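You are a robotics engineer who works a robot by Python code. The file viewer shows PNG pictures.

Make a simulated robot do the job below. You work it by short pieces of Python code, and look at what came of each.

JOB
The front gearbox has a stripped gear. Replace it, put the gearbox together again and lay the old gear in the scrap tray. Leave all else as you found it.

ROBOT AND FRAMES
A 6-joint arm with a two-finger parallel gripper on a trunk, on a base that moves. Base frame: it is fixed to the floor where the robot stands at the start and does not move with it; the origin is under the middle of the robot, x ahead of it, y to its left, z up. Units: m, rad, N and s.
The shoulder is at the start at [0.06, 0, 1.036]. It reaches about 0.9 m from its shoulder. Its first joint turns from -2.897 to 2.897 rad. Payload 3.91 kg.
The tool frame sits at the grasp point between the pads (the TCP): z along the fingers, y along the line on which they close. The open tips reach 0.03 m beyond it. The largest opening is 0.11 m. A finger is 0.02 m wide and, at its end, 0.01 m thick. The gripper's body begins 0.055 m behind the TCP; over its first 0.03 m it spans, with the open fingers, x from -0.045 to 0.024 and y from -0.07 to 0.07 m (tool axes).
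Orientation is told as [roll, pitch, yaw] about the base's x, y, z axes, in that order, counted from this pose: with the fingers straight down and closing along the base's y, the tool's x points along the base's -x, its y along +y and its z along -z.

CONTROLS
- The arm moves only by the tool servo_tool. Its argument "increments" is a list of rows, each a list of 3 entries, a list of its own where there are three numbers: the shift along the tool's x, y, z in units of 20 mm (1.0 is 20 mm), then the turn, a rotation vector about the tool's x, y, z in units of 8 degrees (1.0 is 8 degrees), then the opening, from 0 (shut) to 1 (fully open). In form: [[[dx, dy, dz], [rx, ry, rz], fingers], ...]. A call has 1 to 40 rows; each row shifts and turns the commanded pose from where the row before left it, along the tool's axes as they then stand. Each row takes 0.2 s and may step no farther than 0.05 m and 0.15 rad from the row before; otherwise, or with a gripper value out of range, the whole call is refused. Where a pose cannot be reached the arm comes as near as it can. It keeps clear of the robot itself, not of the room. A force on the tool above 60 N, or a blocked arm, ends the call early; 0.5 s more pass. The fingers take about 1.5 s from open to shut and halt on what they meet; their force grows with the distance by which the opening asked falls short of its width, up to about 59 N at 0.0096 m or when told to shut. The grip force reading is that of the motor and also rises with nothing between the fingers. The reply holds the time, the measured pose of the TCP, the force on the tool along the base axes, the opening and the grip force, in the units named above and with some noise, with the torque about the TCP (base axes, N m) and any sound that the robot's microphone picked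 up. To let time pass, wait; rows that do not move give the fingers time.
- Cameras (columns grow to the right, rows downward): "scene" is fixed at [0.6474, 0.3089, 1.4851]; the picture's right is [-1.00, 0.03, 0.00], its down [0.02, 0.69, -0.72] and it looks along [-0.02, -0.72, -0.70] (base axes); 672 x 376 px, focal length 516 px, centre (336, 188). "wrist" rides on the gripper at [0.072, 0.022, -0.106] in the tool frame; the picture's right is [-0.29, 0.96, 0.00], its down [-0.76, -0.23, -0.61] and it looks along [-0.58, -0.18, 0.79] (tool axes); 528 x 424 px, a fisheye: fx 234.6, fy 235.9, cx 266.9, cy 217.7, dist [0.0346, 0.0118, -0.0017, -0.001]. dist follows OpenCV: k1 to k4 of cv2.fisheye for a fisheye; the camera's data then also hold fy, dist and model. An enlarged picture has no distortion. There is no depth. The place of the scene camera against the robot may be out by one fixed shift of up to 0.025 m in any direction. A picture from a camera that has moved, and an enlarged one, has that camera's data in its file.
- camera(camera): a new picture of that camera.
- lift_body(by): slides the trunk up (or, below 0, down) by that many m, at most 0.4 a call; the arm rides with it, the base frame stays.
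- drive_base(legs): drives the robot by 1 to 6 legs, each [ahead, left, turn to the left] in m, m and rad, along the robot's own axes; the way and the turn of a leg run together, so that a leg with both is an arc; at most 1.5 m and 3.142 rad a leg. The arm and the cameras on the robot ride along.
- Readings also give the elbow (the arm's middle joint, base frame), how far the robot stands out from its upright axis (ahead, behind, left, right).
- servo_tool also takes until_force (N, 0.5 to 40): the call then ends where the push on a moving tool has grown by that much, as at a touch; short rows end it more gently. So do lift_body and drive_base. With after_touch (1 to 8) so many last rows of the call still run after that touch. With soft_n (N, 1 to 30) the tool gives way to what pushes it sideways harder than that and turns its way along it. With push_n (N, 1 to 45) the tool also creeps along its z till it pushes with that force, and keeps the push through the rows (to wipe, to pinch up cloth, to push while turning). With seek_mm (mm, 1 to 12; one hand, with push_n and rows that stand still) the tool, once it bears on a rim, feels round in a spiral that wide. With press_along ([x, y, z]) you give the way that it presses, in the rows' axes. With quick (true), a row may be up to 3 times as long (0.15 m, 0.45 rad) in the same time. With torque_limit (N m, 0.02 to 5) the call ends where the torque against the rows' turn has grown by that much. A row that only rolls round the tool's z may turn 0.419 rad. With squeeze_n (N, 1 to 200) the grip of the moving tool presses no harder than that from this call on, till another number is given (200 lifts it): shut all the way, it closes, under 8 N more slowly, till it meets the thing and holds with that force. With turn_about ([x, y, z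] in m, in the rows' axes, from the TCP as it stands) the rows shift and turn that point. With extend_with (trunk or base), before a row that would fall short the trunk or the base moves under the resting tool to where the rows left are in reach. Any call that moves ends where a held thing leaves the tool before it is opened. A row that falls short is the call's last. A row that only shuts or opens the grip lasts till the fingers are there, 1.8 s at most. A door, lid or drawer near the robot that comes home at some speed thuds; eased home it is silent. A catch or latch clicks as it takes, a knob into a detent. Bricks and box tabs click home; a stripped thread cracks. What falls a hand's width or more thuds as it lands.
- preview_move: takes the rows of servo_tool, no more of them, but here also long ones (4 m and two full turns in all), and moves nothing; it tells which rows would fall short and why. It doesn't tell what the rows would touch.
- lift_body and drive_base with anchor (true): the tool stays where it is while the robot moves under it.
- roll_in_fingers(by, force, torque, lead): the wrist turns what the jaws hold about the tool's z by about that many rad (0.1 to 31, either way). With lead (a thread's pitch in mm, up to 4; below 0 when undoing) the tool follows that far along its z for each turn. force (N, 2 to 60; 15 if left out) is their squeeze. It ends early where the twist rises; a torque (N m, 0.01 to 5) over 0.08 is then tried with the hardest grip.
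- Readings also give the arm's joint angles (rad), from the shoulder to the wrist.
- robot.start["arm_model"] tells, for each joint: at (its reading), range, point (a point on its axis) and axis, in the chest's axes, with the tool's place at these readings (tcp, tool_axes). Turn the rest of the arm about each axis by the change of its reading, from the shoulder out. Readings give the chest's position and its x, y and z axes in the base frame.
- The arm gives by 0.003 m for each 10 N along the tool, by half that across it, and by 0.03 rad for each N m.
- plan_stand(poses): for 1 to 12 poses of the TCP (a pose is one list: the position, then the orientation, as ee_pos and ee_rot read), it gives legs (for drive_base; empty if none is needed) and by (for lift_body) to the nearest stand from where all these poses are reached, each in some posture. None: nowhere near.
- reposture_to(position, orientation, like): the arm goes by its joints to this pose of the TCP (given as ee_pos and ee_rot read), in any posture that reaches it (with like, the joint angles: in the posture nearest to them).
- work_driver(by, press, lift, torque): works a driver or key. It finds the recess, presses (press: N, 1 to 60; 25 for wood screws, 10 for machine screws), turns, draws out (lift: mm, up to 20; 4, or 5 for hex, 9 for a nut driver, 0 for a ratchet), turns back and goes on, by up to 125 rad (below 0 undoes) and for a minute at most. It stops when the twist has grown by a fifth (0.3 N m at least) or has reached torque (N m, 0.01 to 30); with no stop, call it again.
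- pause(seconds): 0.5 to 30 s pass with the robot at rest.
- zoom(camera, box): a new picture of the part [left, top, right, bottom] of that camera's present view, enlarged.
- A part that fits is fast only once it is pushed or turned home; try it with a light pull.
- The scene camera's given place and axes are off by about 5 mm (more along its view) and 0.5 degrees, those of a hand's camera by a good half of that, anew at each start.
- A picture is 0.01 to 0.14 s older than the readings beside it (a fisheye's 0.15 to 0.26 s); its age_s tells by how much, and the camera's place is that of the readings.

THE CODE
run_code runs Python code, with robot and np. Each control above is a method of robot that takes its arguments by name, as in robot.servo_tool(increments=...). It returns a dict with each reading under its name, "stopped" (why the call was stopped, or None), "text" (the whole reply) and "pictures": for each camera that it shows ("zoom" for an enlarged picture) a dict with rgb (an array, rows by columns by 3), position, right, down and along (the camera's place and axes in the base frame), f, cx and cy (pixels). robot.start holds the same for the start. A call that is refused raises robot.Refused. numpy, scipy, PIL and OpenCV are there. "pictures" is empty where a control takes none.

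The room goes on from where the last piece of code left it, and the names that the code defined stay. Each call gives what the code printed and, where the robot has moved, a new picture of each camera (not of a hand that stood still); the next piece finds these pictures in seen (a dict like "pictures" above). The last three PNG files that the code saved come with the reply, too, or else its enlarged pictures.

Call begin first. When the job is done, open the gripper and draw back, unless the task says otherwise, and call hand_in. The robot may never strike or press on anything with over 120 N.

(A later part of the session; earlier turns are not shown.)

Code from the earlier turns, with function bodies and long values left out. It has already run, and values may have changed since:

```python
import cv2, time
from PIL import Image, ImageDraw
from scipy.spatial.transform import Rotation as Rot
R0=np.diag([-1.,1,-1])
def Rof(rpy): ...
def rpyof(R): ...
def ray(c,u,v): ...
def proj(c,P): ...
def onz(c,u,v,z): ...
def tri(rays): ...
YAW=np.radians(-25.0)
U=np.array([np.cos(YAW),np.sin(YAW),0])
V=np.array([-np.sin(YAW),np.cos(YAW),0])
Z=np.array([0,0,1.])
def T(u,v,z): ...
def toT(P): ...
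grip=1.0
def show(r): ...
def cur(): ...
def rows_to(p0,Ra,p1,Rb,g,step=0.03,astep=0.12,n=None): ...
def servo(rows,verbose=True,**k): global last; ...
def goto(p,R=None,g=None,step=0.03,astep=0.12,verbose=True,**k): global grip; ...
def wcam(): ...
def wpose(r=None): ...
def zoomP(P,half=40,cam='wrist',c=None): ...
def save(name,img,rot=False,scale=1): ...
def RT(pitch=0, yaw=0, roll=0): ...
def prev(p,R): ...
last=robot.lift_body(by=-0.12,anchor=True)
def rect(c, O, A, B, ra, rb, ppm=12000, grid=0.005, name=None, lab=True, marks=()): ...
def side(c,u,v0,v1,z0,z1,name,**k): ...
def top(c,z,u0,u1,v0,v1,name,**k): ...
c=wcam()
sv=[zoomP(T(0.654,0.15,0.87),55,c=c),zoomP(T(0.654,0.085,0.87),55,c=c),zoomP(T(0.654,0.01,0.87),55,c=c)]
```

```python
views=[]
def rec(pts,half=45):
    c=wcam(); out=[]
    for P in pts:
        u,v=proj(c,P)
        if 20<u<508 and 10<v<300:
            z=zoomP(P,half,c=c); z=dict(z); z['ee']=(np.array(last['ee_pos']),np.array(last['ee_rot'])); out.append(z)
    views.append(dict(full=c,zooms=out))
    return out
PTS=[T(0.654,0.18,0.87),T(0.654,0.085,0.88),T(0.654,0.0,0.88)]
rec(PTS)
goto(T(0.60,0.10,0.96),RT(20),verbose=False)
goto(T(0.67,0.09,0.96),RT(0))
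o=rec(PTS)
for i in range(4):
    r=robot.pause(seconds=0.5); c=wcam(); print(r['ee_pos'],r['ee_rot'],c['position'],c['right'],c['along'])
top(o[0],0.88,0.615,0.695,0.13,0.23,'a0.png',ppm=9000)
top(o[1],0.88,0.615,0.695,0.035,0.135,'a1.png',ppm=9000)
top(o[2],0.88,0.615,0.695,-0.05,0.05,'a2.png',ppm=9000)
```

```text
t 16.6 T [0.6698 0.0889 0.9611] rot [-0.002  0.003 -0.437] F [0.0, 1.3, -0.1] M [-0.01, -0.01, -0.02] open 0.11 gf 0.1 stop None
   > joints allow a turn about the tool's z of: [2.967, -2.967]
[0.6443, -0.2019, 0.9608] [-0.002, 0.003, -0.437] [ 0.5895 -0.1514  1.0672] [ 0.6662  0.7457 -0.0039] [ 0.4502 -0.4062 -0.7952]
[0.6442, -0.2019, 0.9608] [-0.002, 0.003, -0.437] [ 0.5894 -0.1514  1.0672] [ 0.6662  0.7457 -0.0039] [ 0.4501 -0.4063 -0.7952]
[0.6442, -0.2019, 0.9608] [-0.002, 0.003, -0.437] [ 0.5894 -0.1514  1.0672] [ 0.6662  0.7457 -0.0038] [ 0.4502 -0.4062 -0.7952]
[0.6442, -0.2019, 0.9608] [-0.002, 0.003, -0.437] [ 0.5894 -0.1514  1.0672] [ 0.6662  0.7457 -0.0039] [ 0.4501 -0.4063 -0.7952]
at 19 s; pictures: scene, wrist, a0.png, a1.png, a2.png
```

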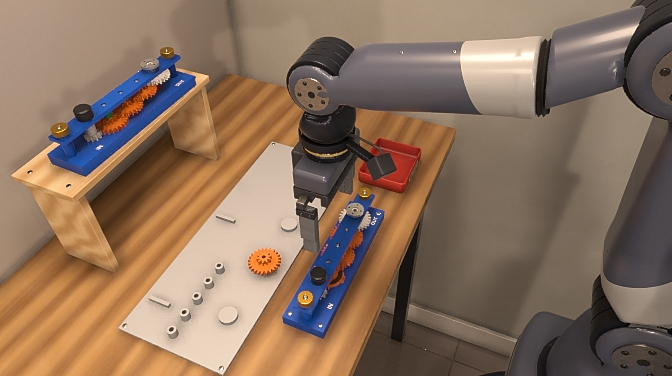

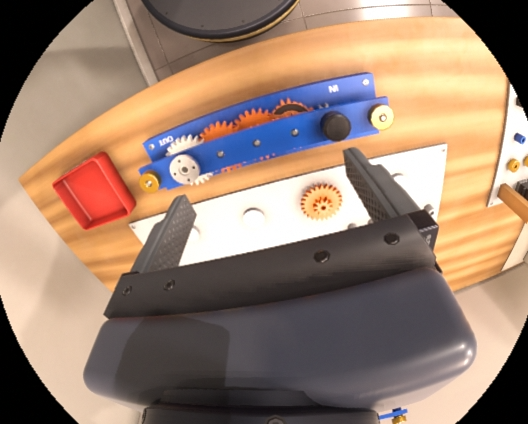

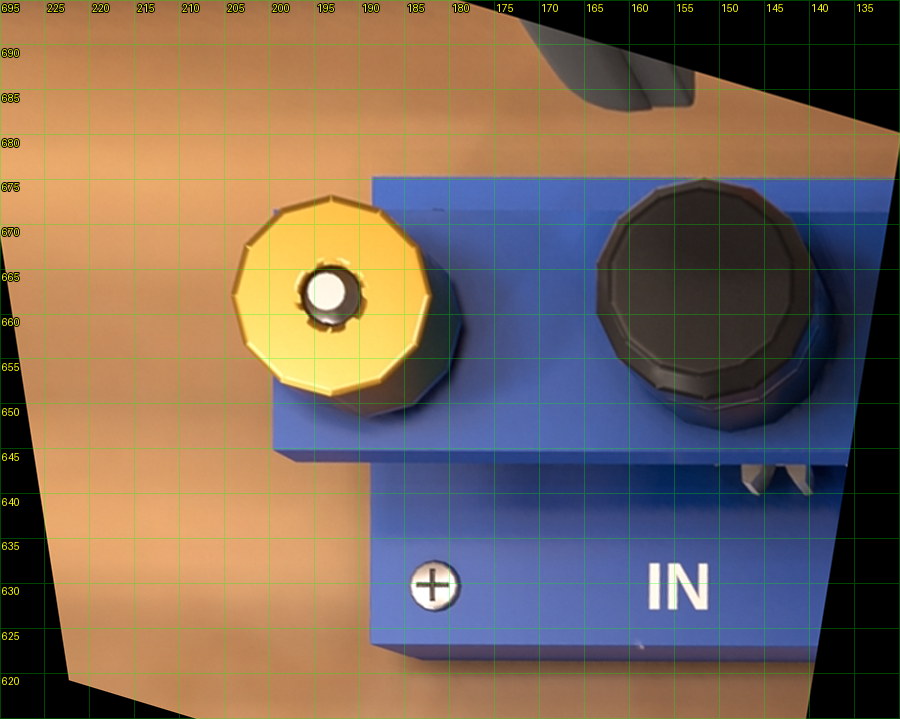

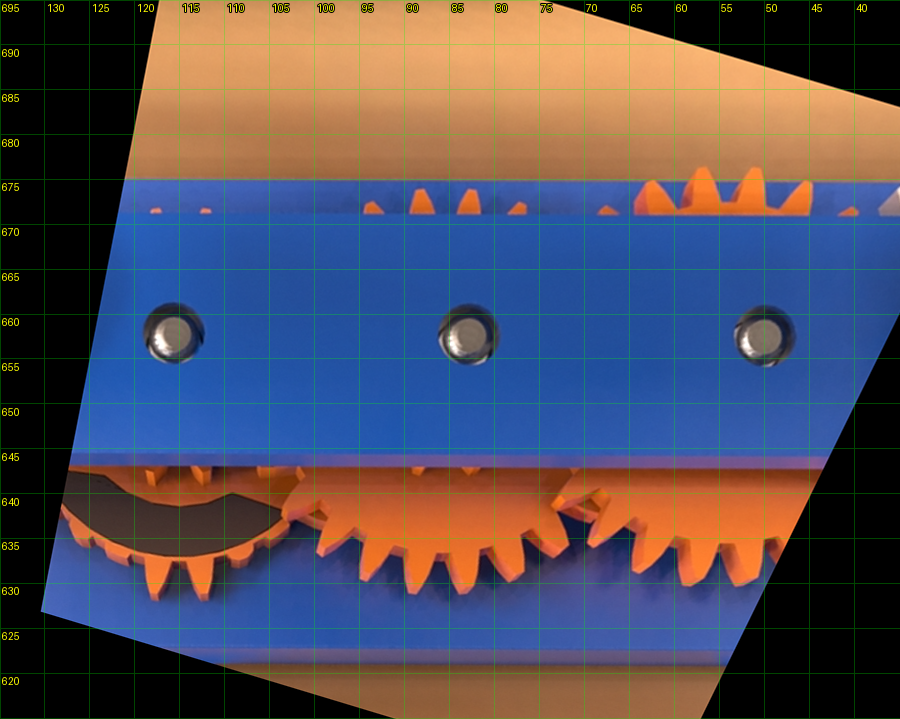

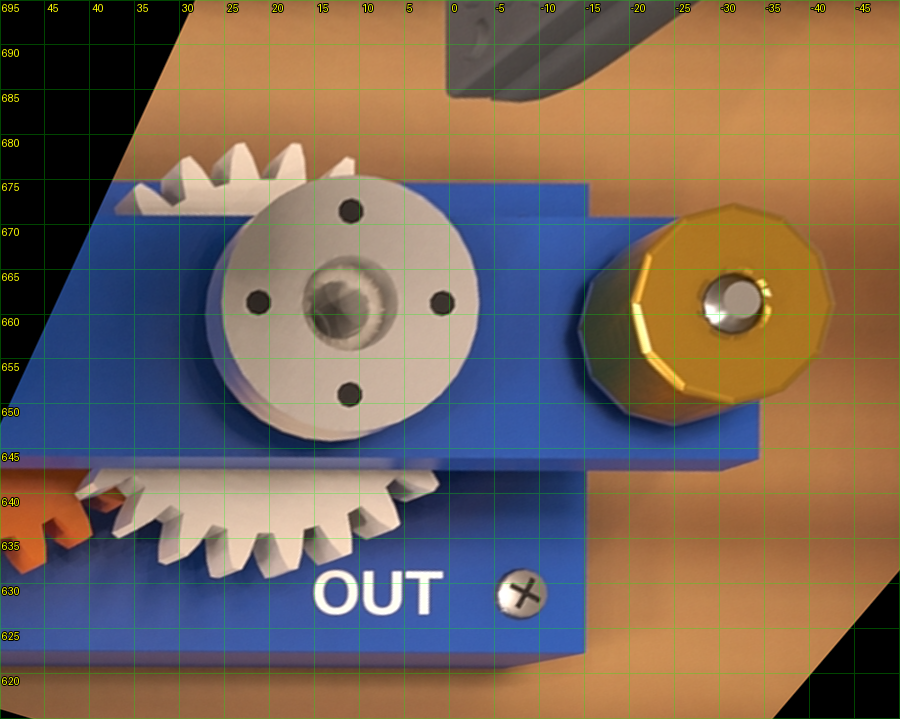

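```python
goto(T(0.654,0.10,0.96),RT(0,80),verbose=False);show(last);o1=rec(PTS)
goto(T(0.654,0.03,0.96),RT(0,80),verbose=False);o2=rec(PTS)
goto(T(0.65,0.085,0.96),RT(0,160),verbose=False);show(last);o3=rec(PTS)
def mosaic(zs,z,name,u0=0.615,u1=0.695,v0=-0.05,v1=0.22,ppm=5000,grid=0.01):
    imgs=[top(c,z,u0,u1,v0,v1,None,ppm=ppm) for c in zs]
    out=np.zeros_like(imgs[0])
    for im in imgs:
        m=cv2.erode((im.sum(2)>0).astype(np.uint8),np.ones((5,5),np.uint8))>0
        out[m]=im[m]
    return out
ims=[mosaic(o,0.88,None) for o in (o1,o2,o3)]
save('a0.png',np.vstack(ims))
```

```text
t 21.4 T [0.6543 0.1016 0.9603] rot [ 0.002 -0.001  0.954] F [0.7, 0.3, -0.3] M [0.03, 0.02, -0.02] open 0.11 gf 0.1 stop None
   > joints allow a turn about the tool's z of: [4.363, -1.571]
t 25.2 T [0.6493 0.0842 0.9604] rot [0.008 0.003 2.354] F [0.6, 0.5, -0.1] M [-0.02, -0.01, 0.02] open 0.11 gf 0.0 stop None
   > joints allow a turn about the tool's z of: [5.76, -0.175]
at 25 s; pictures: scene, wrist, a0.png
```

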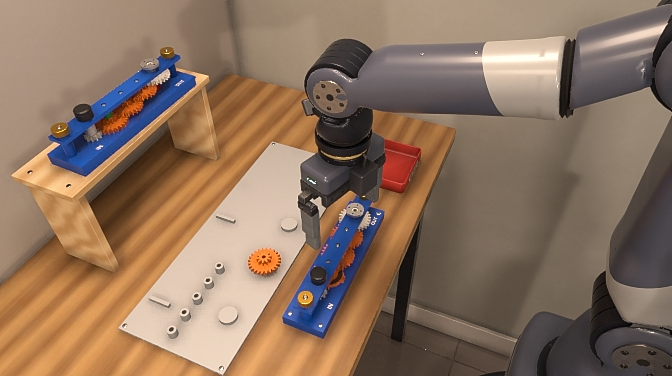

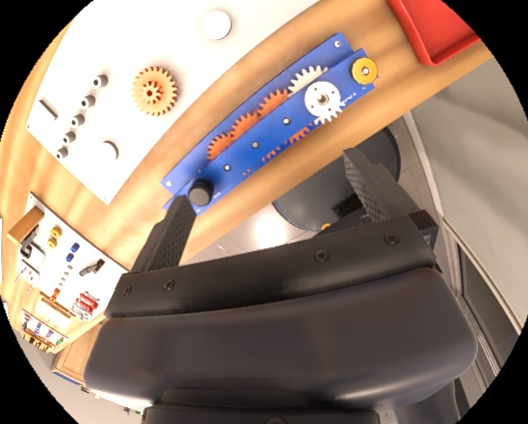

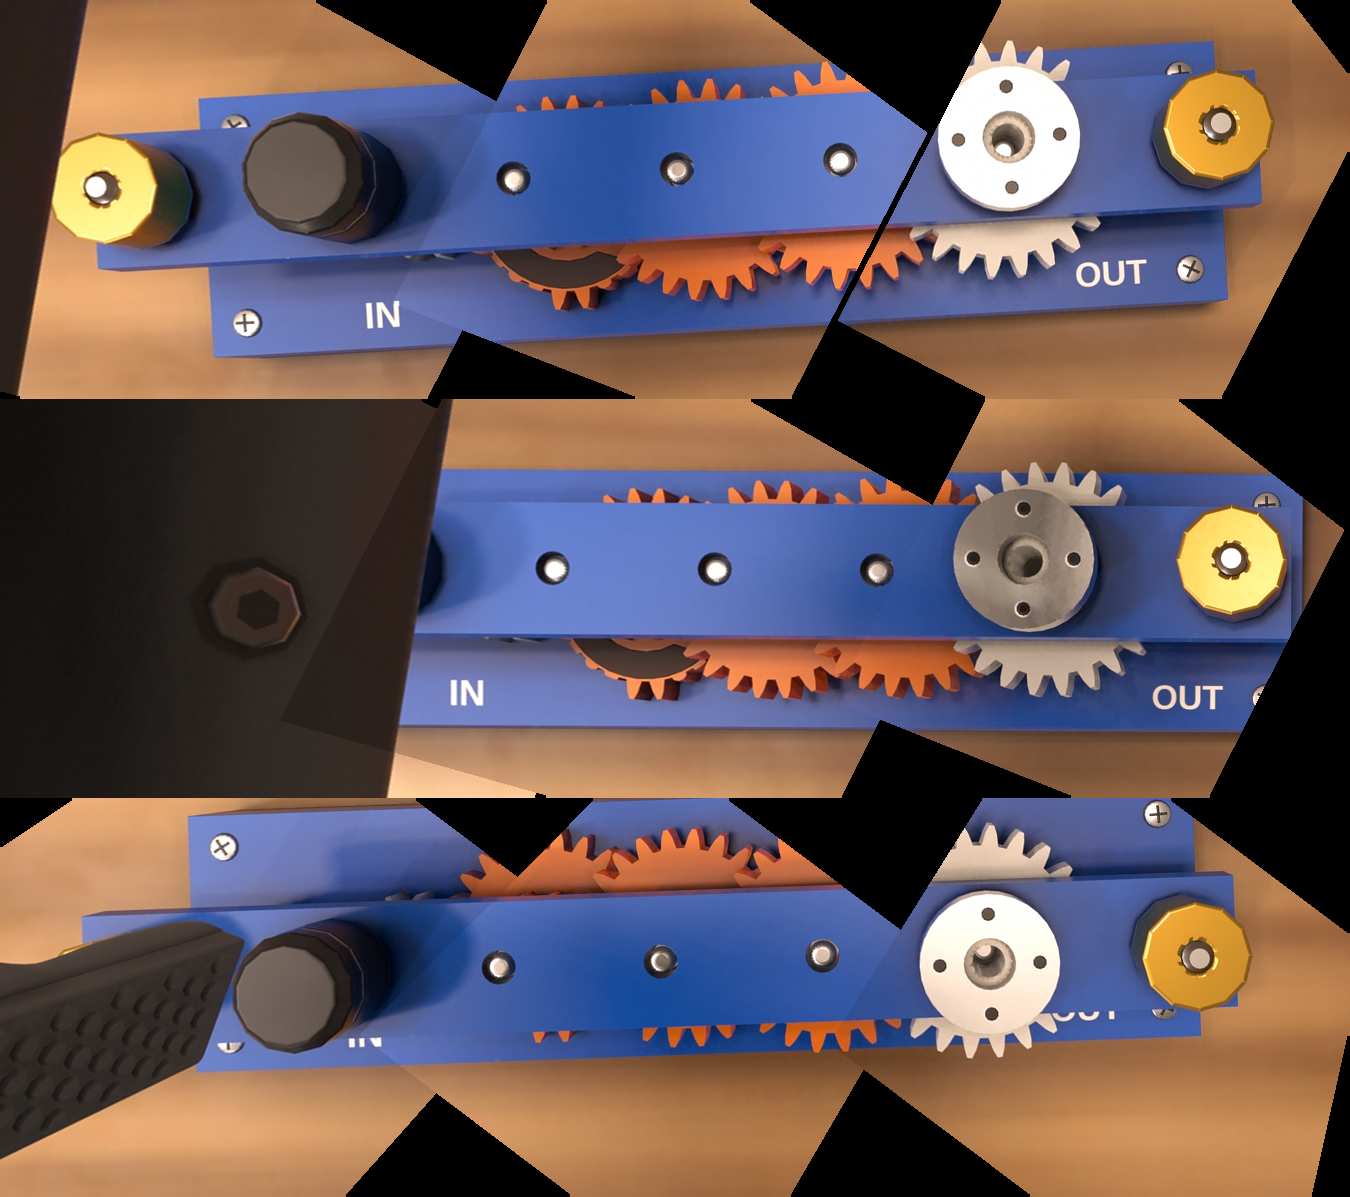

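```python
def pause(s=0.5,verbose=False):
    global last
    last=robot.pause(seconds=s)
    if verbose: show(last)
    return last
views=[]
_rec=rec
def rec(pts,half=45):
    pause(0.6); return _rec(pts,half)
rec(PTS)
for (p,R) in [(T(0.62,0.13,0.95),RT(0,150)),(T(0.654,0.10,0.96),RT(0,80)),(T(0.654,0.17,1.0),RT(0,80)),(T(0.67,0.09,0.96),RT(0,0)),(T(0.64,0.05,0.94),RT(0,0)),(T(0.654,0.06,0.96),RT(0,-80)),(T(0.654,0.0,1.0),RT(0,-80)),(T(0.65,0.085,0.96),RT(0,-160))]:
    goto(p,R,verbose=False); rec(PTS); show(last)
ims=[mosaic(v['zooms'],0.88,None,ppm=3500) for v in views]
save('a0.png',np.vstack(ims[:5]));save('a1.png',np.vstack(ims[5:]))
```

```text
t 27.3 T [0.6212 0.1311 0.9523] rot [-0.004 -0.006  2.181] F [0.1, 0.2, 0.5] M [0.0, 0.0, -0.03] open 0.11 gf 0.0 stop None
   > mean force: [0.54, 0.16, -0.13]
t 30.4 T [0.6542 0.0991 0.9596] rot [-0.001  0.     0.966] F [0.0, 0.0, 0.4] M [0.02, -0.01, 0.01] open 0.11 gf 0.0 stop None
   > mean force: [0.17, -0.03, 0.21]
t 32.0 T [0.6541 0.1702 0.9975] rot [-0.004  0.001  0.958] F [0.5, -0.5, 0.8] M [0.01, 0.03, 0.01] open 0.11 gf 0.1 stop None
   > mean force: [0.05, 0.05, -0.1]
t 35.4 T [0.6692 0.0907 0.961 ] rot [-0.004  0.002 -0.438] F [-0.5, 0.6, -0.1] M [0.03, -0.01, 0.02] open 0.11 gf 0.1 stop None
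   > mean force: [0.55, 0.25, -0.31]
t 36.8 T [0.6416 0.0515 0.9404] rot [ 0.     0.001 -0.437] F [0.0, 0.6, 0.8] M [-0.01, -0.02, 0.02] open 0.11 gf 0.0 stop None
   > mean force: [-0.2, 0.15, 0.14]
t 40.1 T [0.6533 0.0591 0.9603] rot [-0.002  0.002 -1.829] F [-0.5, 0.7, -0.2] M [0.0, -0.03, 0.02] open 0.11 gf 0.1 stop None
   > mean force: [-0.18, -0.22, 0.2]
t 41.9 T [0.6533 0.0002 0.9982] rot [-0.002  0.002 -1.829] F [0.4, 0.1, -0.3] M [0.0, 0.03, -0.02] open 0.11 gf 0.0 stop None
   > mean force: [-0.2, -0.07, 0.01]
t 45.3 T [0.6501 0.0837 0.9618] rot [0.001 0.    3.047] F [-0.1, 0.4, -0.5] M [0.02, -0.02, 0.01] open 0.11 gf 0.0 stop None
   > mean force: [0.18, 0.07, -0.13]
at 45 s; pictures: scene, wrist, a0.png, a1.png
```

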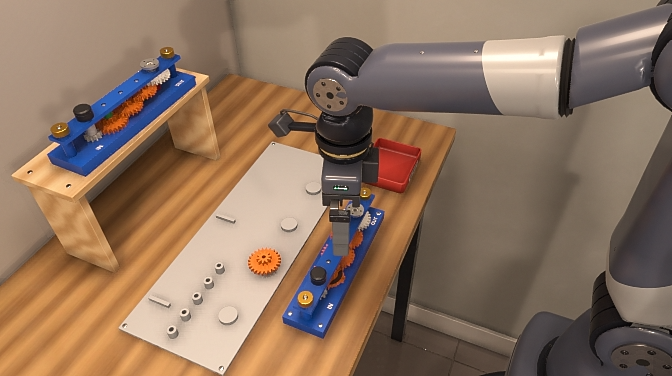

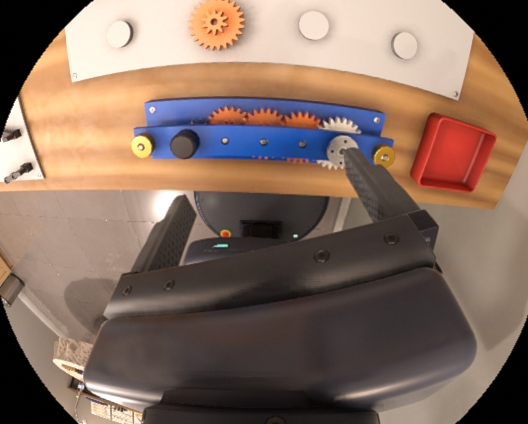

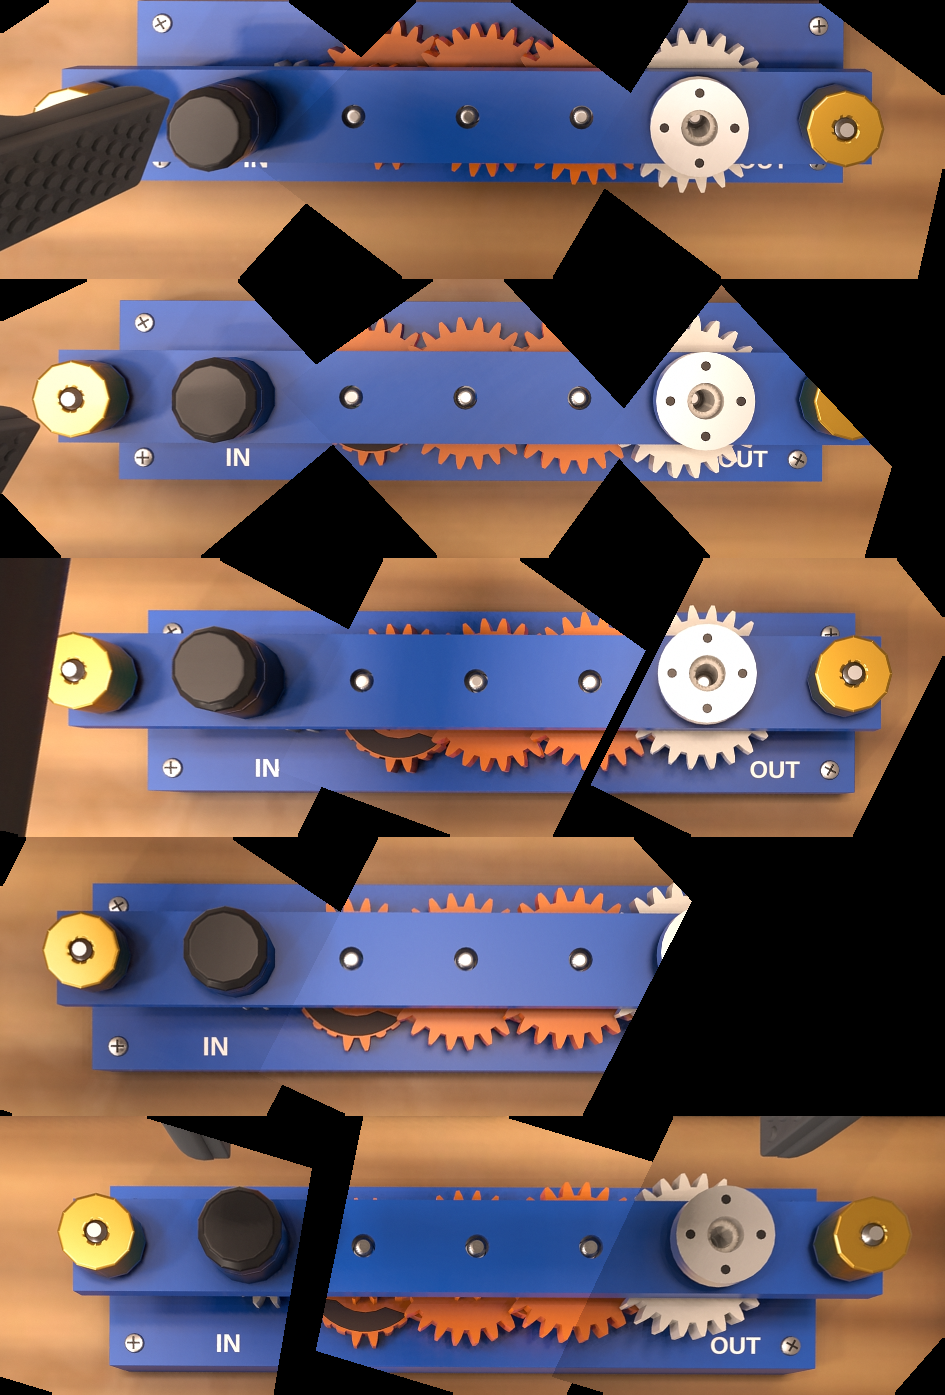

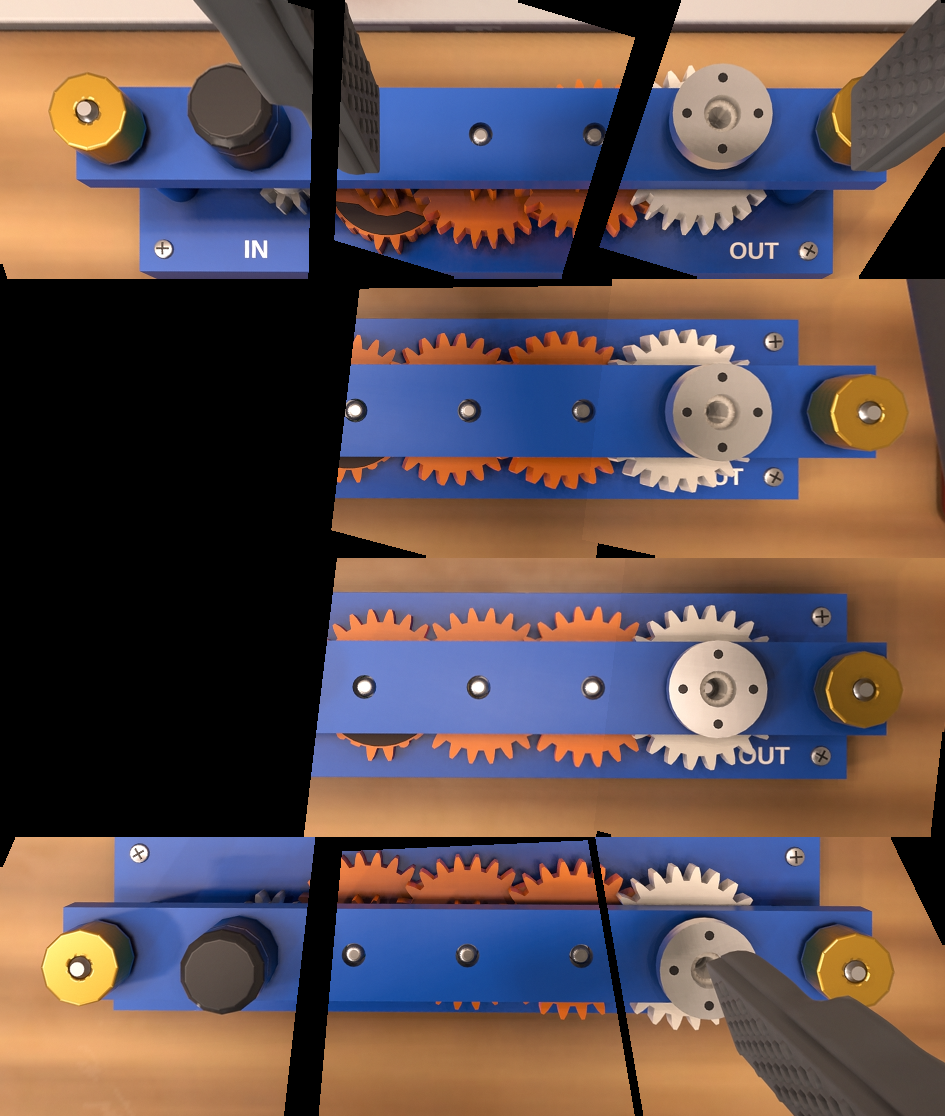

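```python
from scipy import ndimage as ndi
from scipy.optimize import least_squares
Hm=ims[0].shape[0];Wm=ims[0].shape[1];print(Hm,Wm)
def m2T(x,y): return (0.695-(y%Hm)/(Hm-1)*0.08, 0.22-x/(Wm-1)*0.27)
picks=[
 dict(h1=(353,116),h2=(467,116),h3=(581,117),fN=(700,93),fS=(699,163),fW=(664,128),fE=(735,128),sNW=(161,23),sNE=(818,25)),
 dict(h1=(351,397),h2=(465,397),h3=(579,397),fN=(706,366),fS=(705,436),fW=(670,401),fE=(741,401),sNW=(144,322),sSW=(143,457),sSE=(797,459)),
 dict(h1=(362,681),h2=(476,681),h3=(590,681),fN=(707,638),fS=(707,708),fW=(672,673),fE=(742,673),sSW=(172,767),sSE=(829,769)),
 dict(h1=(351,959),h2=(465,959),h3=(579,959),sSW=(118,1046)),
 dict(h1=(362,1246),h2=(477,1246),h3=(591,1246),fN=(726,1199),fS=(726,1270),fW=(690,1234),fE=(761,1234),sSW=(133,1342),sSE=(790,1345)),
 dict(h2=(480,133),fN=(723,77),fS=(722,148),fW=(687,113),fE=(758,113),sSW=(163,248),sSE=(809,250)),
 dict(h2=(469,410),h3=(582,411),fN=(722,377),fS=(722,447),fW=(687,412),fE=(757,412),sNE=(774,341),sSE=(774,477)),
 dict(h1=(364,687),h2=(478,687),h3=(592,687),fN=(718,654),fS=(718,724),fW=(683,689),fE=(753,689),sNE=(821,616),sSE=(820,756)),
 dict(h1=(353,954),h2=(467,954),h3=(581,955),fN=(709,935),fW=(674,970),sNW=(139,853),sNE=(795,857)),
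]
def circfit(c,z,u,v,r,ppm=20000,rmin=0.7,rmax=1.35,it=3,sign=0,ret=False):
    # fit a circle edge near radius r round (u,v) on plane z
    w=r*2.0
    img=top(c,z,u-w,u+w,v-w,v+w,None,ppm=ppm).astype(float); n=img.shape[0]
    valid=(img.sum(2)>0)
    img=ndi.gaussian_filter(img,(1.5,1.5,0))
    s=2*w/(n-1); cx=cy=(n-1)/2; R=r/s
    th=np.linspace(0,2*np.pi,72,endpoint=False)
    for k in range(it):
        rr=np.arange(R*rmin,R*rmax,0.25)
        X=cx+np.cos(th)[:,None]*rr; Y=cy+np.sin(th)[:,None]*rr
        pr=np.stack([ndi.map_coordinates(img[...,i],[Y,X],order=1) for i in range(3)],-1)
        if sign=='blue': g=np.gradient(pr[...,2]-0.8*pr[...,0],axis=1)
        elif sign==0: g=np.linalg.norm(np.gradient(pr,axis=1),axis=2)
        else: g=sign*np.gradient(pr.sum(2),axis=1)
        re=rr[g.argmax(1)]
        px=cx+np.cos(th)*re; py=cy+np.sin(th)*re
        f=least_squares(lambda p:np.hypot(px-p[0],py-p[1])-p[2],[cx,cy,np.median(re)],loss='cauchy',f_scale=1.0)
        cx,cy,R=f.x; rmin,rmax=0.82,1.18
    res=np.median(np.abs(f.fun))*s
    return u+w-cy*s, v+w-cx*s, R*s, res
obs=[]
for vi,(vw,pk) in enumerate(zip(views,picks)):
    for n,(x,y) in pk.items():
        u,v=m2T(x,y); P=T(u,v,0.88)
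        best=min(vw['zooms'],key=lambda c:np.abs(proj(c,P)-264).max())
        r={'h':0.0034,'f':0.0014,'s':0.0028}[n[0]]
        uu,vv,rr,res=circfit(best,0.88,u,v,r,sign={'h':'blue','f':1,'s':'blue'}[n[0]])
        obs.append((vi,n,best,proj(best,T(uu,vv,0.88)),rr,res))
    print(vi,[(o[1],round(o[4]*1e3,2),round(o[5]*1e3,2)) for o in obs if o[0]==vi])
names=sorted({o[1] for o in obs})
def corr(c,x):
    M=np.stack([c['right'],c['down'],c['along']],1)
    M2=M@Rot.from_rotvec(x[3:6]).as_matrix()
    d=dict(c); d['position']=np.array(c['position'])+M@x[:3]; d['right'],d['down'],d['along']=M2.T
    return d
def fun(x):
    out=[]
    for vi,n,c,px,_,_ in obs:
        i=names.index(n); out+=list(proj(corr(c,x),x[6+3*i:9+3*i])-px)
    return np.array(out)
x0=np.r_[np.zeros(6),np.concatenate([tri([ray(o[2],*o[3]) for o in obs if o[1]==n])[0] for n in names])]
f=least_squares(fun,x0,loss='soft_l1',x_scale=0.001)
print(f.x[:6],np.sqrt(np.mean(f.fun**2)),np.abs(f.fun).max(),np.sqrt(np.mean(fun(x0)**2)))
for i,n in enumerate(names): print(n,toT(f.x[6+3*i:9+3*i])*1000)
for vi in range(len(views)): print(vi,np.array([f.fun[2*k:2*k+2] for k,o in enumerate(obs) if o[0]==vi]).mean(0))
```

```text
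279 945
0 [('h1', np.float64(3.36), np.float64(0.01)), ('h2', np.float64(3.38), np.float64(0.01)), ('h3', np.float64(3.39), np.float64(0.01)), ('fN', np.float64(1.33), np.float64(0.01)), ('fS', np.float64(1.34), np.float64(0.01)), ('fW', np.float64(1.33), np.float64(0.01)), ('fE', np.float64(1.33), np.float64(0.01)), ('sNW', np.float64(2.9), np.float64(0.05)), ('sNE', np.float64(2.81), np.float64(0.02))]
1 [('h1', np.float64(3.37), np.float64(0.02)), ('h2', np.float64(3.39), np.float64(0.02)), ('h3', np.float64(3.39), np.float64(0.01)), ('fN', np.float64(1.35), np.float64(0.02)), ('fS', np.float64(1.35), np.float64(0.02)), ('fW', np.float64(1.34), np.float64(0.01)), ('fE', np.float64(1.35), np.float64(0.02)), ('sNW', np.float64(2.84), np.float64(0.03)), ('sSW', np.float64(2.78), np.float64(0.02)), ('sSE', np.float64(2.81), np.float64(0.02))]
2 [('h1', np.float64(3.37), np.float64(0.01)), ('h2', np.float64(3.37), np.float64(0.01)), ('h3', np.float64(3.38), np.float64(0.01)), ('fN', np.float64(1.32), np.float64(0.01)), ('fS', np.float64(1.32), np.float64(0.01)), ('fW', np.float64(1.32), np.float64(0.01)), ('fE', np.float64(1.32), np.float64(0.01)), ('sSW', np.float64(2.86), np.float64(0.04)), ('sSE', np.float64(2.81), np.float64(0.02))]
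3 [('h1', np.float64(3.38), np.float64(0.02)), ('h2', np.float64(3.39), np.float64(0.02)), ('h3', np.float64(3.39), np.float64(0.02)), ('sSW', np.float64(2.94), np.float64(0.03))]
4 [('h1', np.float64(3.37), np.float64(0.02)), ('h2', np.float64(3.36), np.float64(0.03)), ('h3', np.float64(3.37), np.float64(0.02)), ('fN', np.float64(1.35), np.float64(0.02)), ('fS', np.float64(1.35), np.float64(0.01)), ('fW', np.float64(1.34), np.float64(0.01)), ('fE', np.float64(1.35), np.float64(0.02)), ('sSW', np.float64(2.82), np.float64(0.02)), ('sSE', np.float64(2.83), np.float64(0.04))]
5 [('h2', np.float64(3.38), np.float64(0.01)), ('fN', np.float64(1.37), np.float64(0.01)), ('fS', np.float64(1.37), np.float64(0.02)), ('fW', np.float64(1.36), np.float64(0.01)), ('fE', np.float64(1.37), np.float64(0.02)), ('sSW', np.float64(2.8), np.float64(0.02)), ('sSE', np.float64(2.81), np.float64(0.03))]
6 [('h2', np.float64(3.38), np.float64(0.02)), ('h3', np.float64(3.37), np.float64(0.02)), ('fN', np.float64(1.35), np.float64(0.02)), ('fS', np.float64(1.36), np.float64(0.01)), ('fW', np.float64(1.35), np.float64(0.01)), ('fE', np.float64(1.36), np.float64(0.02)), ('sNE', np.float64(2.83), np.float64(0.04)), ('sSE', np.float64(2.86), np.float64(0.04))]
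7 [('h1', np.float64(3.37), np.float64(0.02)), ('h2', np.float64(3.4), np.float64(0.02)), ('h3', np.float64(3.4), np.float64(0.02)), ('fN', np.float64(1.34), np.float64(0.01)), ('fS', np.float64(1.33), np.float64(0.01)), ('fW', np.float64(1.33), np.float64(0.01)), ('fE', np.float64(1.34), np.float64(0.01)), ('sNE', np.float64(2.9), np.float64(0.02)), ('sSE', np.float64(2.94), np.float64(0.02))]
8 [('h1', np.float64(3.36), np.float64(0.02)), ('h2', np.float64(3.38), np.float64(0.02)), ('h3', np.float64(3.38), np.float64(0.01)), ('fN', np.float64(1.34), np.float64(0.01)), ('fW', np.float64(1.34), np.float64(0.01)), ('sNW', np.float64(2.86), np.float64(0.04)), ('sNE', np.float64(2.82), np.float64(0.03))]
[ 0.0032 -0.0148  0.022   0.0147 -0.0038 -0.0057] 2.194485848662441 6.42129294946966 8.872866549073898
fE [659.2779   8.0918 858.1324]
fN [669.3081  17.6668 857.5757]
fS [649.5143  17.9177 858.0399]
fW [659.4631  27.6008 857.6629]
h1 [659.4961 119.1441 845.6344]
h2 [659.4144  85.2657 846.1003]
h3 [659.3873  51.4818 846.0592]
sNE [682.8606 -29.9043 808.9136]
sNW [684.0352 198.9026 813.4525]
sSE [635.3872 -29.5411 811.3257]
sSW [635.6758 199.5368 811.6053]
0 [ 0.7314 -1.0289]
1 [1.3529 1.0371]
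2 [-3.3665 -0.6066]
3 [-0.8437 -0.2856]
4 [2.8934 0.586 ]
5 [-0.5171 -0.7228]
6 [1.4075 1.2382]
7 [-0.4737 -0.9597]
8 [-4.9188  2.7175]
at 45 s; pictures: none, as the robot has not moved
```

```python
def fit(obs,pv=0.0003,verbose=True):
    names=sorted({o[1] for o in obs}); vis=sorted({o[0] for o in obs}); nn=len(names)
    def fun(x):
        out=[]
        for vi,n,c,px,_,_ in obs:
            i=names.index(n); j=vis.index(vi)
            out+=list((proj(corr(c,x),x[6+3*i:9+3*i]+x[6+3*nn+3*j:9+3*nn+3*j])-px)/0.5)
        return np.r_[out,x[:3]/0.003,x[3:6]/0.005,x[6+3*nn:]/pv]
    x0=np.r_[np.zeros(6),np.concatenate([tri([ray(o[2],*o[3]) for o in obs if o[1]==n])[0] for n in names]),np.zeros(3*len(vis))]
    f=least_squares(fun,x0,loss='soft_l1',x_scale=0.001)
    if verbose:
        print(f.x[:6],np.sqrt(np.mean(f.fun[:2*len(obs)]**2))*0.5)
        for i,n in enumerate(names): print(n,toT(f.x[6+3*i:9+3*i])*1000)
        for j,vi in enumerate(vis): print(vi,toT(f.x[6+3*nn+3*j:9+3*nn+3*j])*1000)
    return f.x[:6],{n:f.x[6+3*i:9+3*i] for i,n in enumerate(names)}
HX,FP=fit(obs)
goto(T(0.66,0.085,0.97),RT(0,-80),verbose=False)
goto(T(0.66,0.085,0.97),RT(0,0),verbose=False)
for (p,R) in [(T(0.65,0.06,0.96),RT(25,0)),(T(0.65,0.05,0.97),RT(-20,0)),(T(0.66,0.05,0.98),RT(0,0,25)),(T(0.66,0.08,0.98),RT(0,0,-25))]:
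    goto(p,R,verbose=False); rec(PTS); show(last)
ims=[mosaic(v['zooms'],0.88,None,ppm=3500) for v in views]
save('a0.png',np.vstack(ims[9:]))
```

```text
[ 0.0016 -0.0006 -0.0002  0.0049  0.0024 -0.0016] 0.21028185419060277
fE [659.3633   7.3345 883.1058]
fN [669.2636  17.2428 883.1412]
fS [649.4689  17.2432 883.0783]
fW [659.3771  27.1601 883.1331]
h1 [659.502  119.1727 871.5308]
h2 [659.4436  85.1803 871.5814]
h3 [659.4002  51.2129 871.649 ]
sNE [683.0472 -29.7934 837.4583]
sNW [683.4449 200.2558 837.1412]
sSE [635.5145 -29.7388 837.516 ]
sSW [635.7602 200.1633 837.6908]
0 [ 0.0153  0.7322 -0.1106]
1 [0.8077 0.0344 0.8737]
2 [-0.3948  0.4232  0.1819]
3 [-0.2796  0.413   0.1799]
4 [-0.1172 -0.5686 -0.2961]
5 [0.007  0.0877 0.5985]
6 [-0.3032 -0.0744 -0.1559]
7 [ 0.1924 -0.1626 -0.2303]
8 [ 0.3285 -0.6328 -0.3445]
t 53.5 T [0.6496 0.06   0.9605] rot [-0.006 -0.439 -0.432] F [-0.4, 0.2, 0.0] M [-0.02, -0.01, -0.03] open 0.11 gf 0.1 stop None
   > mean force: [0.27, 0.07, 0.03]
t 56.0 T [0.6522 0.0493 0.969 ] rot [ 0.008  0.349 -0.437] F [-0.1, 0.1, 0.3] M [0.01, -0.01, 0.03] open 0.11 gf 0.1 stop None
   > mean force: [0.1, 0.11, -0.01]
t 57.9 T [0.6578 0.0512 0.9809] rot [ 0.437 -0.001 -0.436] F [-0.4, 0.2, 0.3] M [-0.04, -0.01, -0.03] open 0.11 gf 0.1 stop None
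   > mean force: [-0.1, -0.17, 0.17]
t 60.6 T [0.6611 0.0791 0.9803] rot [-0.436 -0.002 -0.433] F [-0.9, -0.7, 0.0] M [-0.01, 0.01, -0.01] open 0.11 gf 0.0 stop None
   > mean force: [0.02, -0.28, -0.23]
at 61 s; pictures: scene, wrist, a0.png
```

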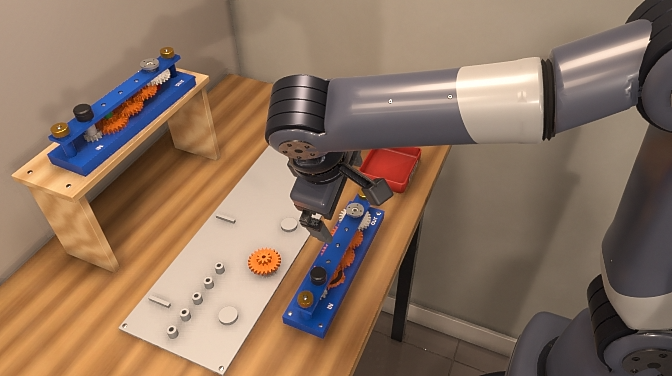

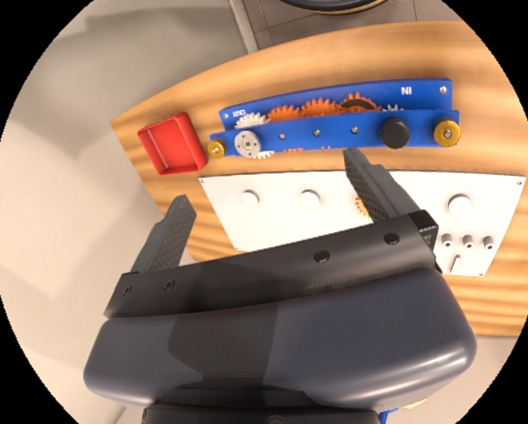

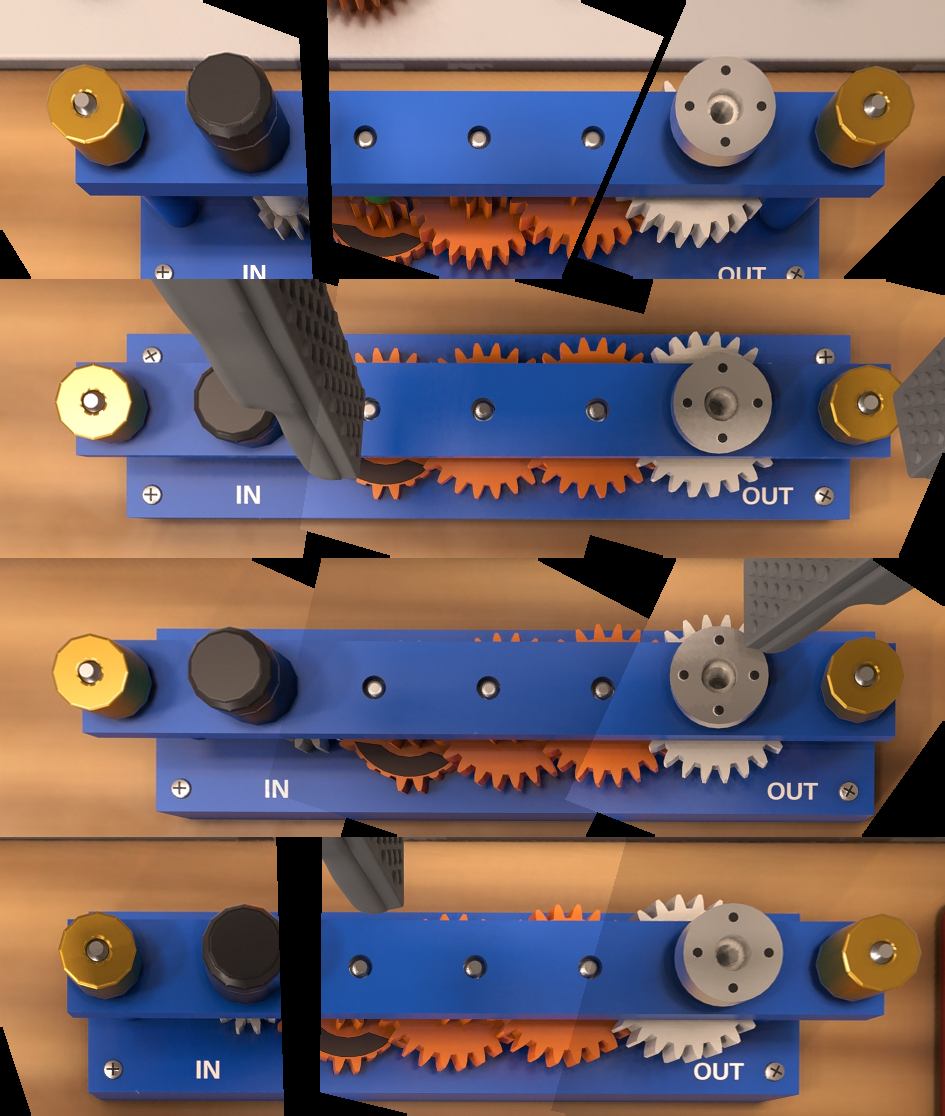

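```python
picks2=[
 dict(h1=(365,137),h2=(479,137),h3=(592,138),fN=(725,70),fS=(725,141),fW=(690,105),fE=(761,106)),
 dict(h2=(483,409),h3=(596,409),fN=(722,367),fS=(722,438),fW=(687,403),fE=(758,403),sNW=(151,355),sNE=(825,357),sSW=(151,494),sSE=(824,495)),
 dict(h1=(373,687),h2=(488,687),h3=(603,688),fN=(719,639),fS=(718,710),fW=(683,675),sSW=(180,788),sSE=(848,791)),
 dict(h1=(359,966),h2=(474,967),h3=(590,967),fN=(734,917),fS=(733,988),fW=(698,952),fE=(769,953),sSW=(112,1069),sSE=(774,1071))]
for vi,pk in enumerate(picks2,9):
    vw=views[vi]
    for n,(x,y) in pk.items():
        u,v=m2T(x,y); P=T(u,v,0.88)
        best=min(vw['zooms'],key=lambda c:np.abs(proj(c,P)-264).max())
        r={'h':0.0034,'f':0.0014,'s':0.0028}[n[0]]
        uu,vv,rr,res=circfit(best,0.88,u,v,r,sign={'h':'blue','f':1,'s':'blue'}[n[0]])
        obs.append((vi,n,best,proj(best,T(uu,vv,0.88)),rr,res))
HX,FP=fit(obs,pv=0.0005)
def C(c): return corr(c,HX)
goto(T(0.60,0.085,0.96),RT(10),verbose=False)
goto(T(0.585,0.06,0.925),RT(45));pause(0.6)
c=wcam()
sA=[zoomP(T(0.659,v,0.865),50,c=c) for v in (0.18,0.10,0.0)]
side(C(sA[0]),0.6595,0.13,0.22,0.83,0.90,'a0.png',ppm=11000)
side(C(sA[1]),0.6595,0.04,0.14,0.83,0.90,'a1.png',ppm=11000)
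side(C(sA[2]),0.6595,-0.045,0.055,0.83,0.90,'a2.png',ppm=11000)
```

```text
[ 0.0017  0.0005 -0.002   0.0037  0.0008  0.0012] 0.22364226245982607
fE [659.0631   7.0165 885.0596]
fN [669.0156  16.9121 885.0997]
fS [649.183   16.9809 885.0474]
fW [659.1415  26.8795 885.0907]
h1 [659.5701 119.0778 873.5699]
h2 [659.3919  85.0253 873.591 ]
h3 [659.2342  50.9956 873.6203]
sNE [682.6896 -30.1134 839.7088]
sNW [683.7503 200.4368 838.81  ]
sSE [635.0543 -29.9745 839.4843]
sSW [636.0167 200.2179 839.8305]
0 [ 0.0075  0.9293 -0.3391]
1 [0.7404 0.0345 0.6373]
2 [-0.3579  0.6177  0.0083]
3 [-0.4918  0.5514  0.058 ]
4 [-0.005  -0.4215 -0.5186]
5 [0.2653 0.2155 0.4688]
6 [-0.1674  0.0336 -0.2597]
7 [ 0.5269 -0.0175 -0.5374]
8 [ 0.2758 -0.5277 -0.6323]
9 [-0.1592  0.3358  0.8664]
10 [-0.6769 -0.3151 -0.0838]
11 [ 0.2043 -0.8735  0.416 ]
12 [-0.1434 -0.2359  0.1664]
t 63.5 T [0.585  0.0593 0.9239] rot [-0.001 -0.776 -0.435] F [-0.4, -0.2, -0.3] M [0.02, -0.03, -0.01] open 0.11 gf 0.1 stop None
   > joints allow a turn about the tool's z of: [3.316, -2.618]
at 64 s; pictures: scene, wrist, a0.png, a1.png, a2.png
```

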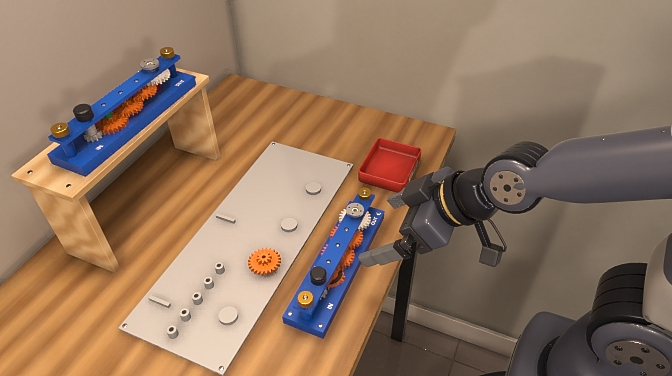

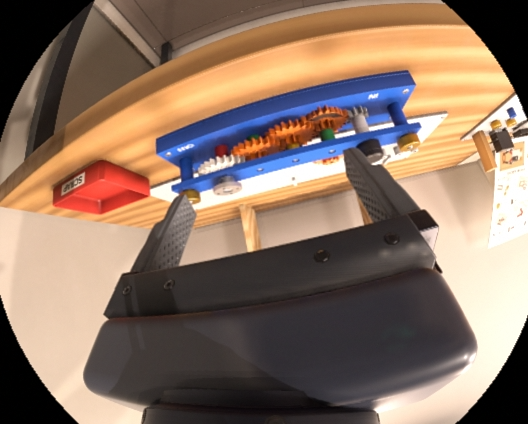

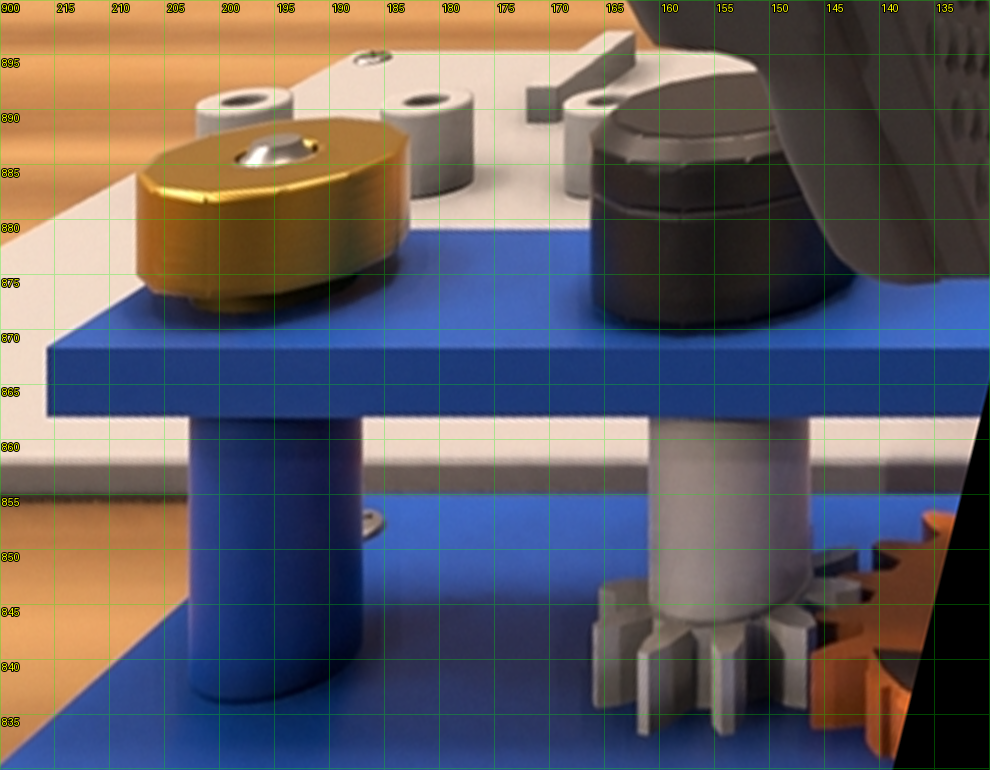

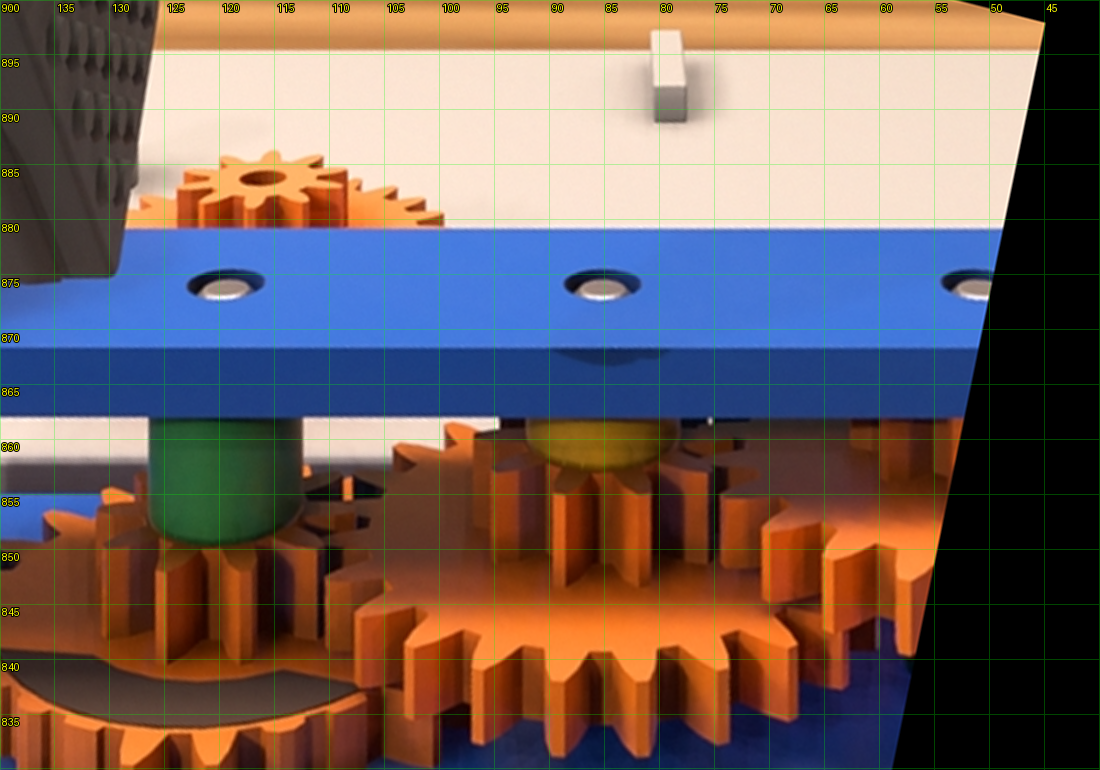

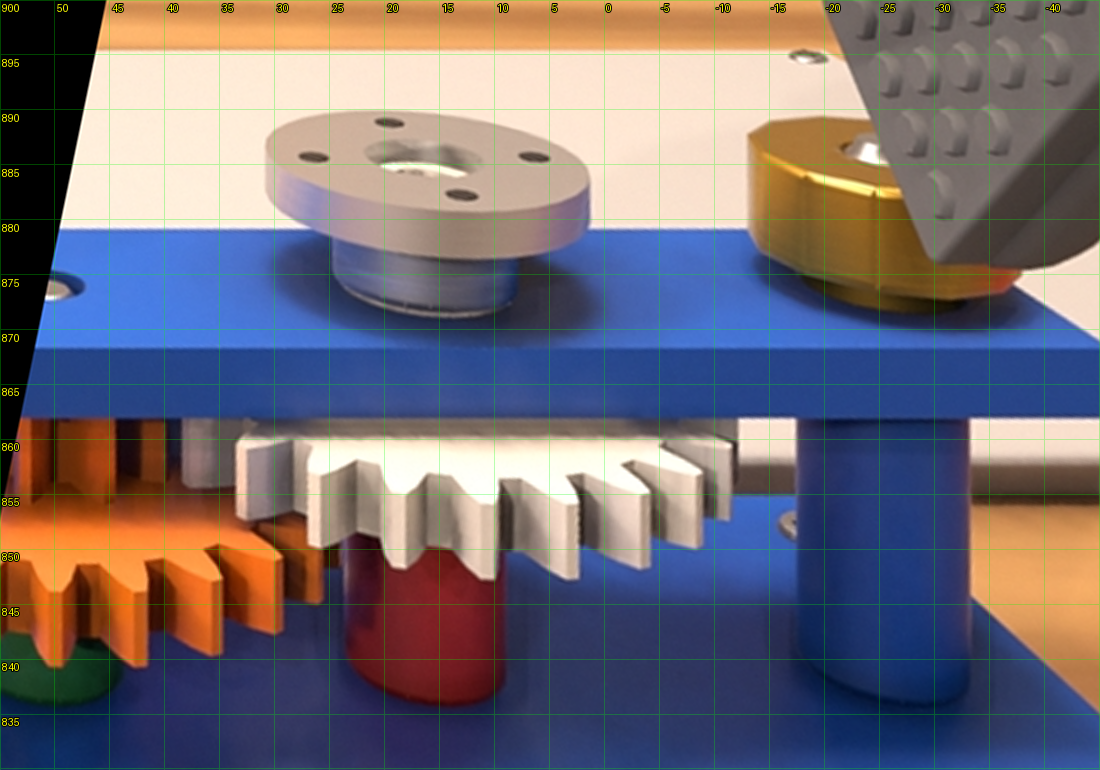

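```python
goto(T(0.62,0.085,0.97),RT(10),verbose=False)
mv=[]
for v in (0.22,0.0):
    goto(T(0.83,v,0.99),RT(0),verbose=False);pause(0.6,True)
    c=wcam()
    mv.append([zoomP(T(u,vv,0.835),55,c=c) for u,vv in [(0.76,v+0.04),(0.76,v-0.04),(0.83,v)]])
    top(C(c),0.835,0.70,0.92,v-0.15,v+0.15,f'a{len(mv)}.png',ppm=3500,grid=0.01)
for d in [0,0,0.0005,0.0005,0.0005,-0.0005,-0.0005,-0.0005,0.001,-0.001]:
    r=servo([[[0,d/0.02,0],[0,0,0],1.0]],verbose=False);print(d,toT(r['ee_pos'])*1000,r['ee_rot'],r['time'])
```

```text
t 69.3 T [0.8286 0.221  0.9888] rot [ 0.     0.004 -0.434] F [0.8, 0.7, -0.8] M [0.04, -0.04, 0.01] open 0.11 gf 0.0 stop None
   > mean force: [-0.46, 0.14, -0.37]
t 72.5 T [0.829  0.0019 0.9928] rot [ 0.002  0.006 -0.434] F [0.5, 1.0, 0.2] M [-0.03, -0.04, -0.01] open 0.11 gf 0.0 stop None
   > mean force: [0.16, -0.34, -0.38]
0 [828.9588   1.9123 992.8   ] [0.002, 0.006, -0.434] 72.8
0 [828.9588   1.9123 992.8   ] [0.002, 0.006, -0.434] 73.1
0.0005 [830.9043   2.7092 991.4   ] [0.002, 0.006, -0.434] 73.6
0.0005 [830.8621   2.7998 991.5   ] [0.002, 0.006, -0.434] 73.9
0.0005 [830.7297   4.5035 990.5   ] [0.0, 0.004, -0.434] 74.6
-0.0005 [830.8564   4.2316 990.6   ] [0.002, 0.006, -0.434] 74.9
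-0.0005 [831.0912   1.3619 992.3   ] [0.002, 0.006, -0.434] 75.3
-0.0005 [830.6625   2.0447 991.9   ] [0.002, 0.004, -0.434] 75.8
0.001 [830.5357   2.3166 991.2   ] [0.0, 0.004, -0.434] 76.4
-0.001 [831.8646   1.8329 990.    ] [0.002, 0.006, -0.434] 76.9
at 77 s; pictures: scene, wrist, a1.png, a2.png
```

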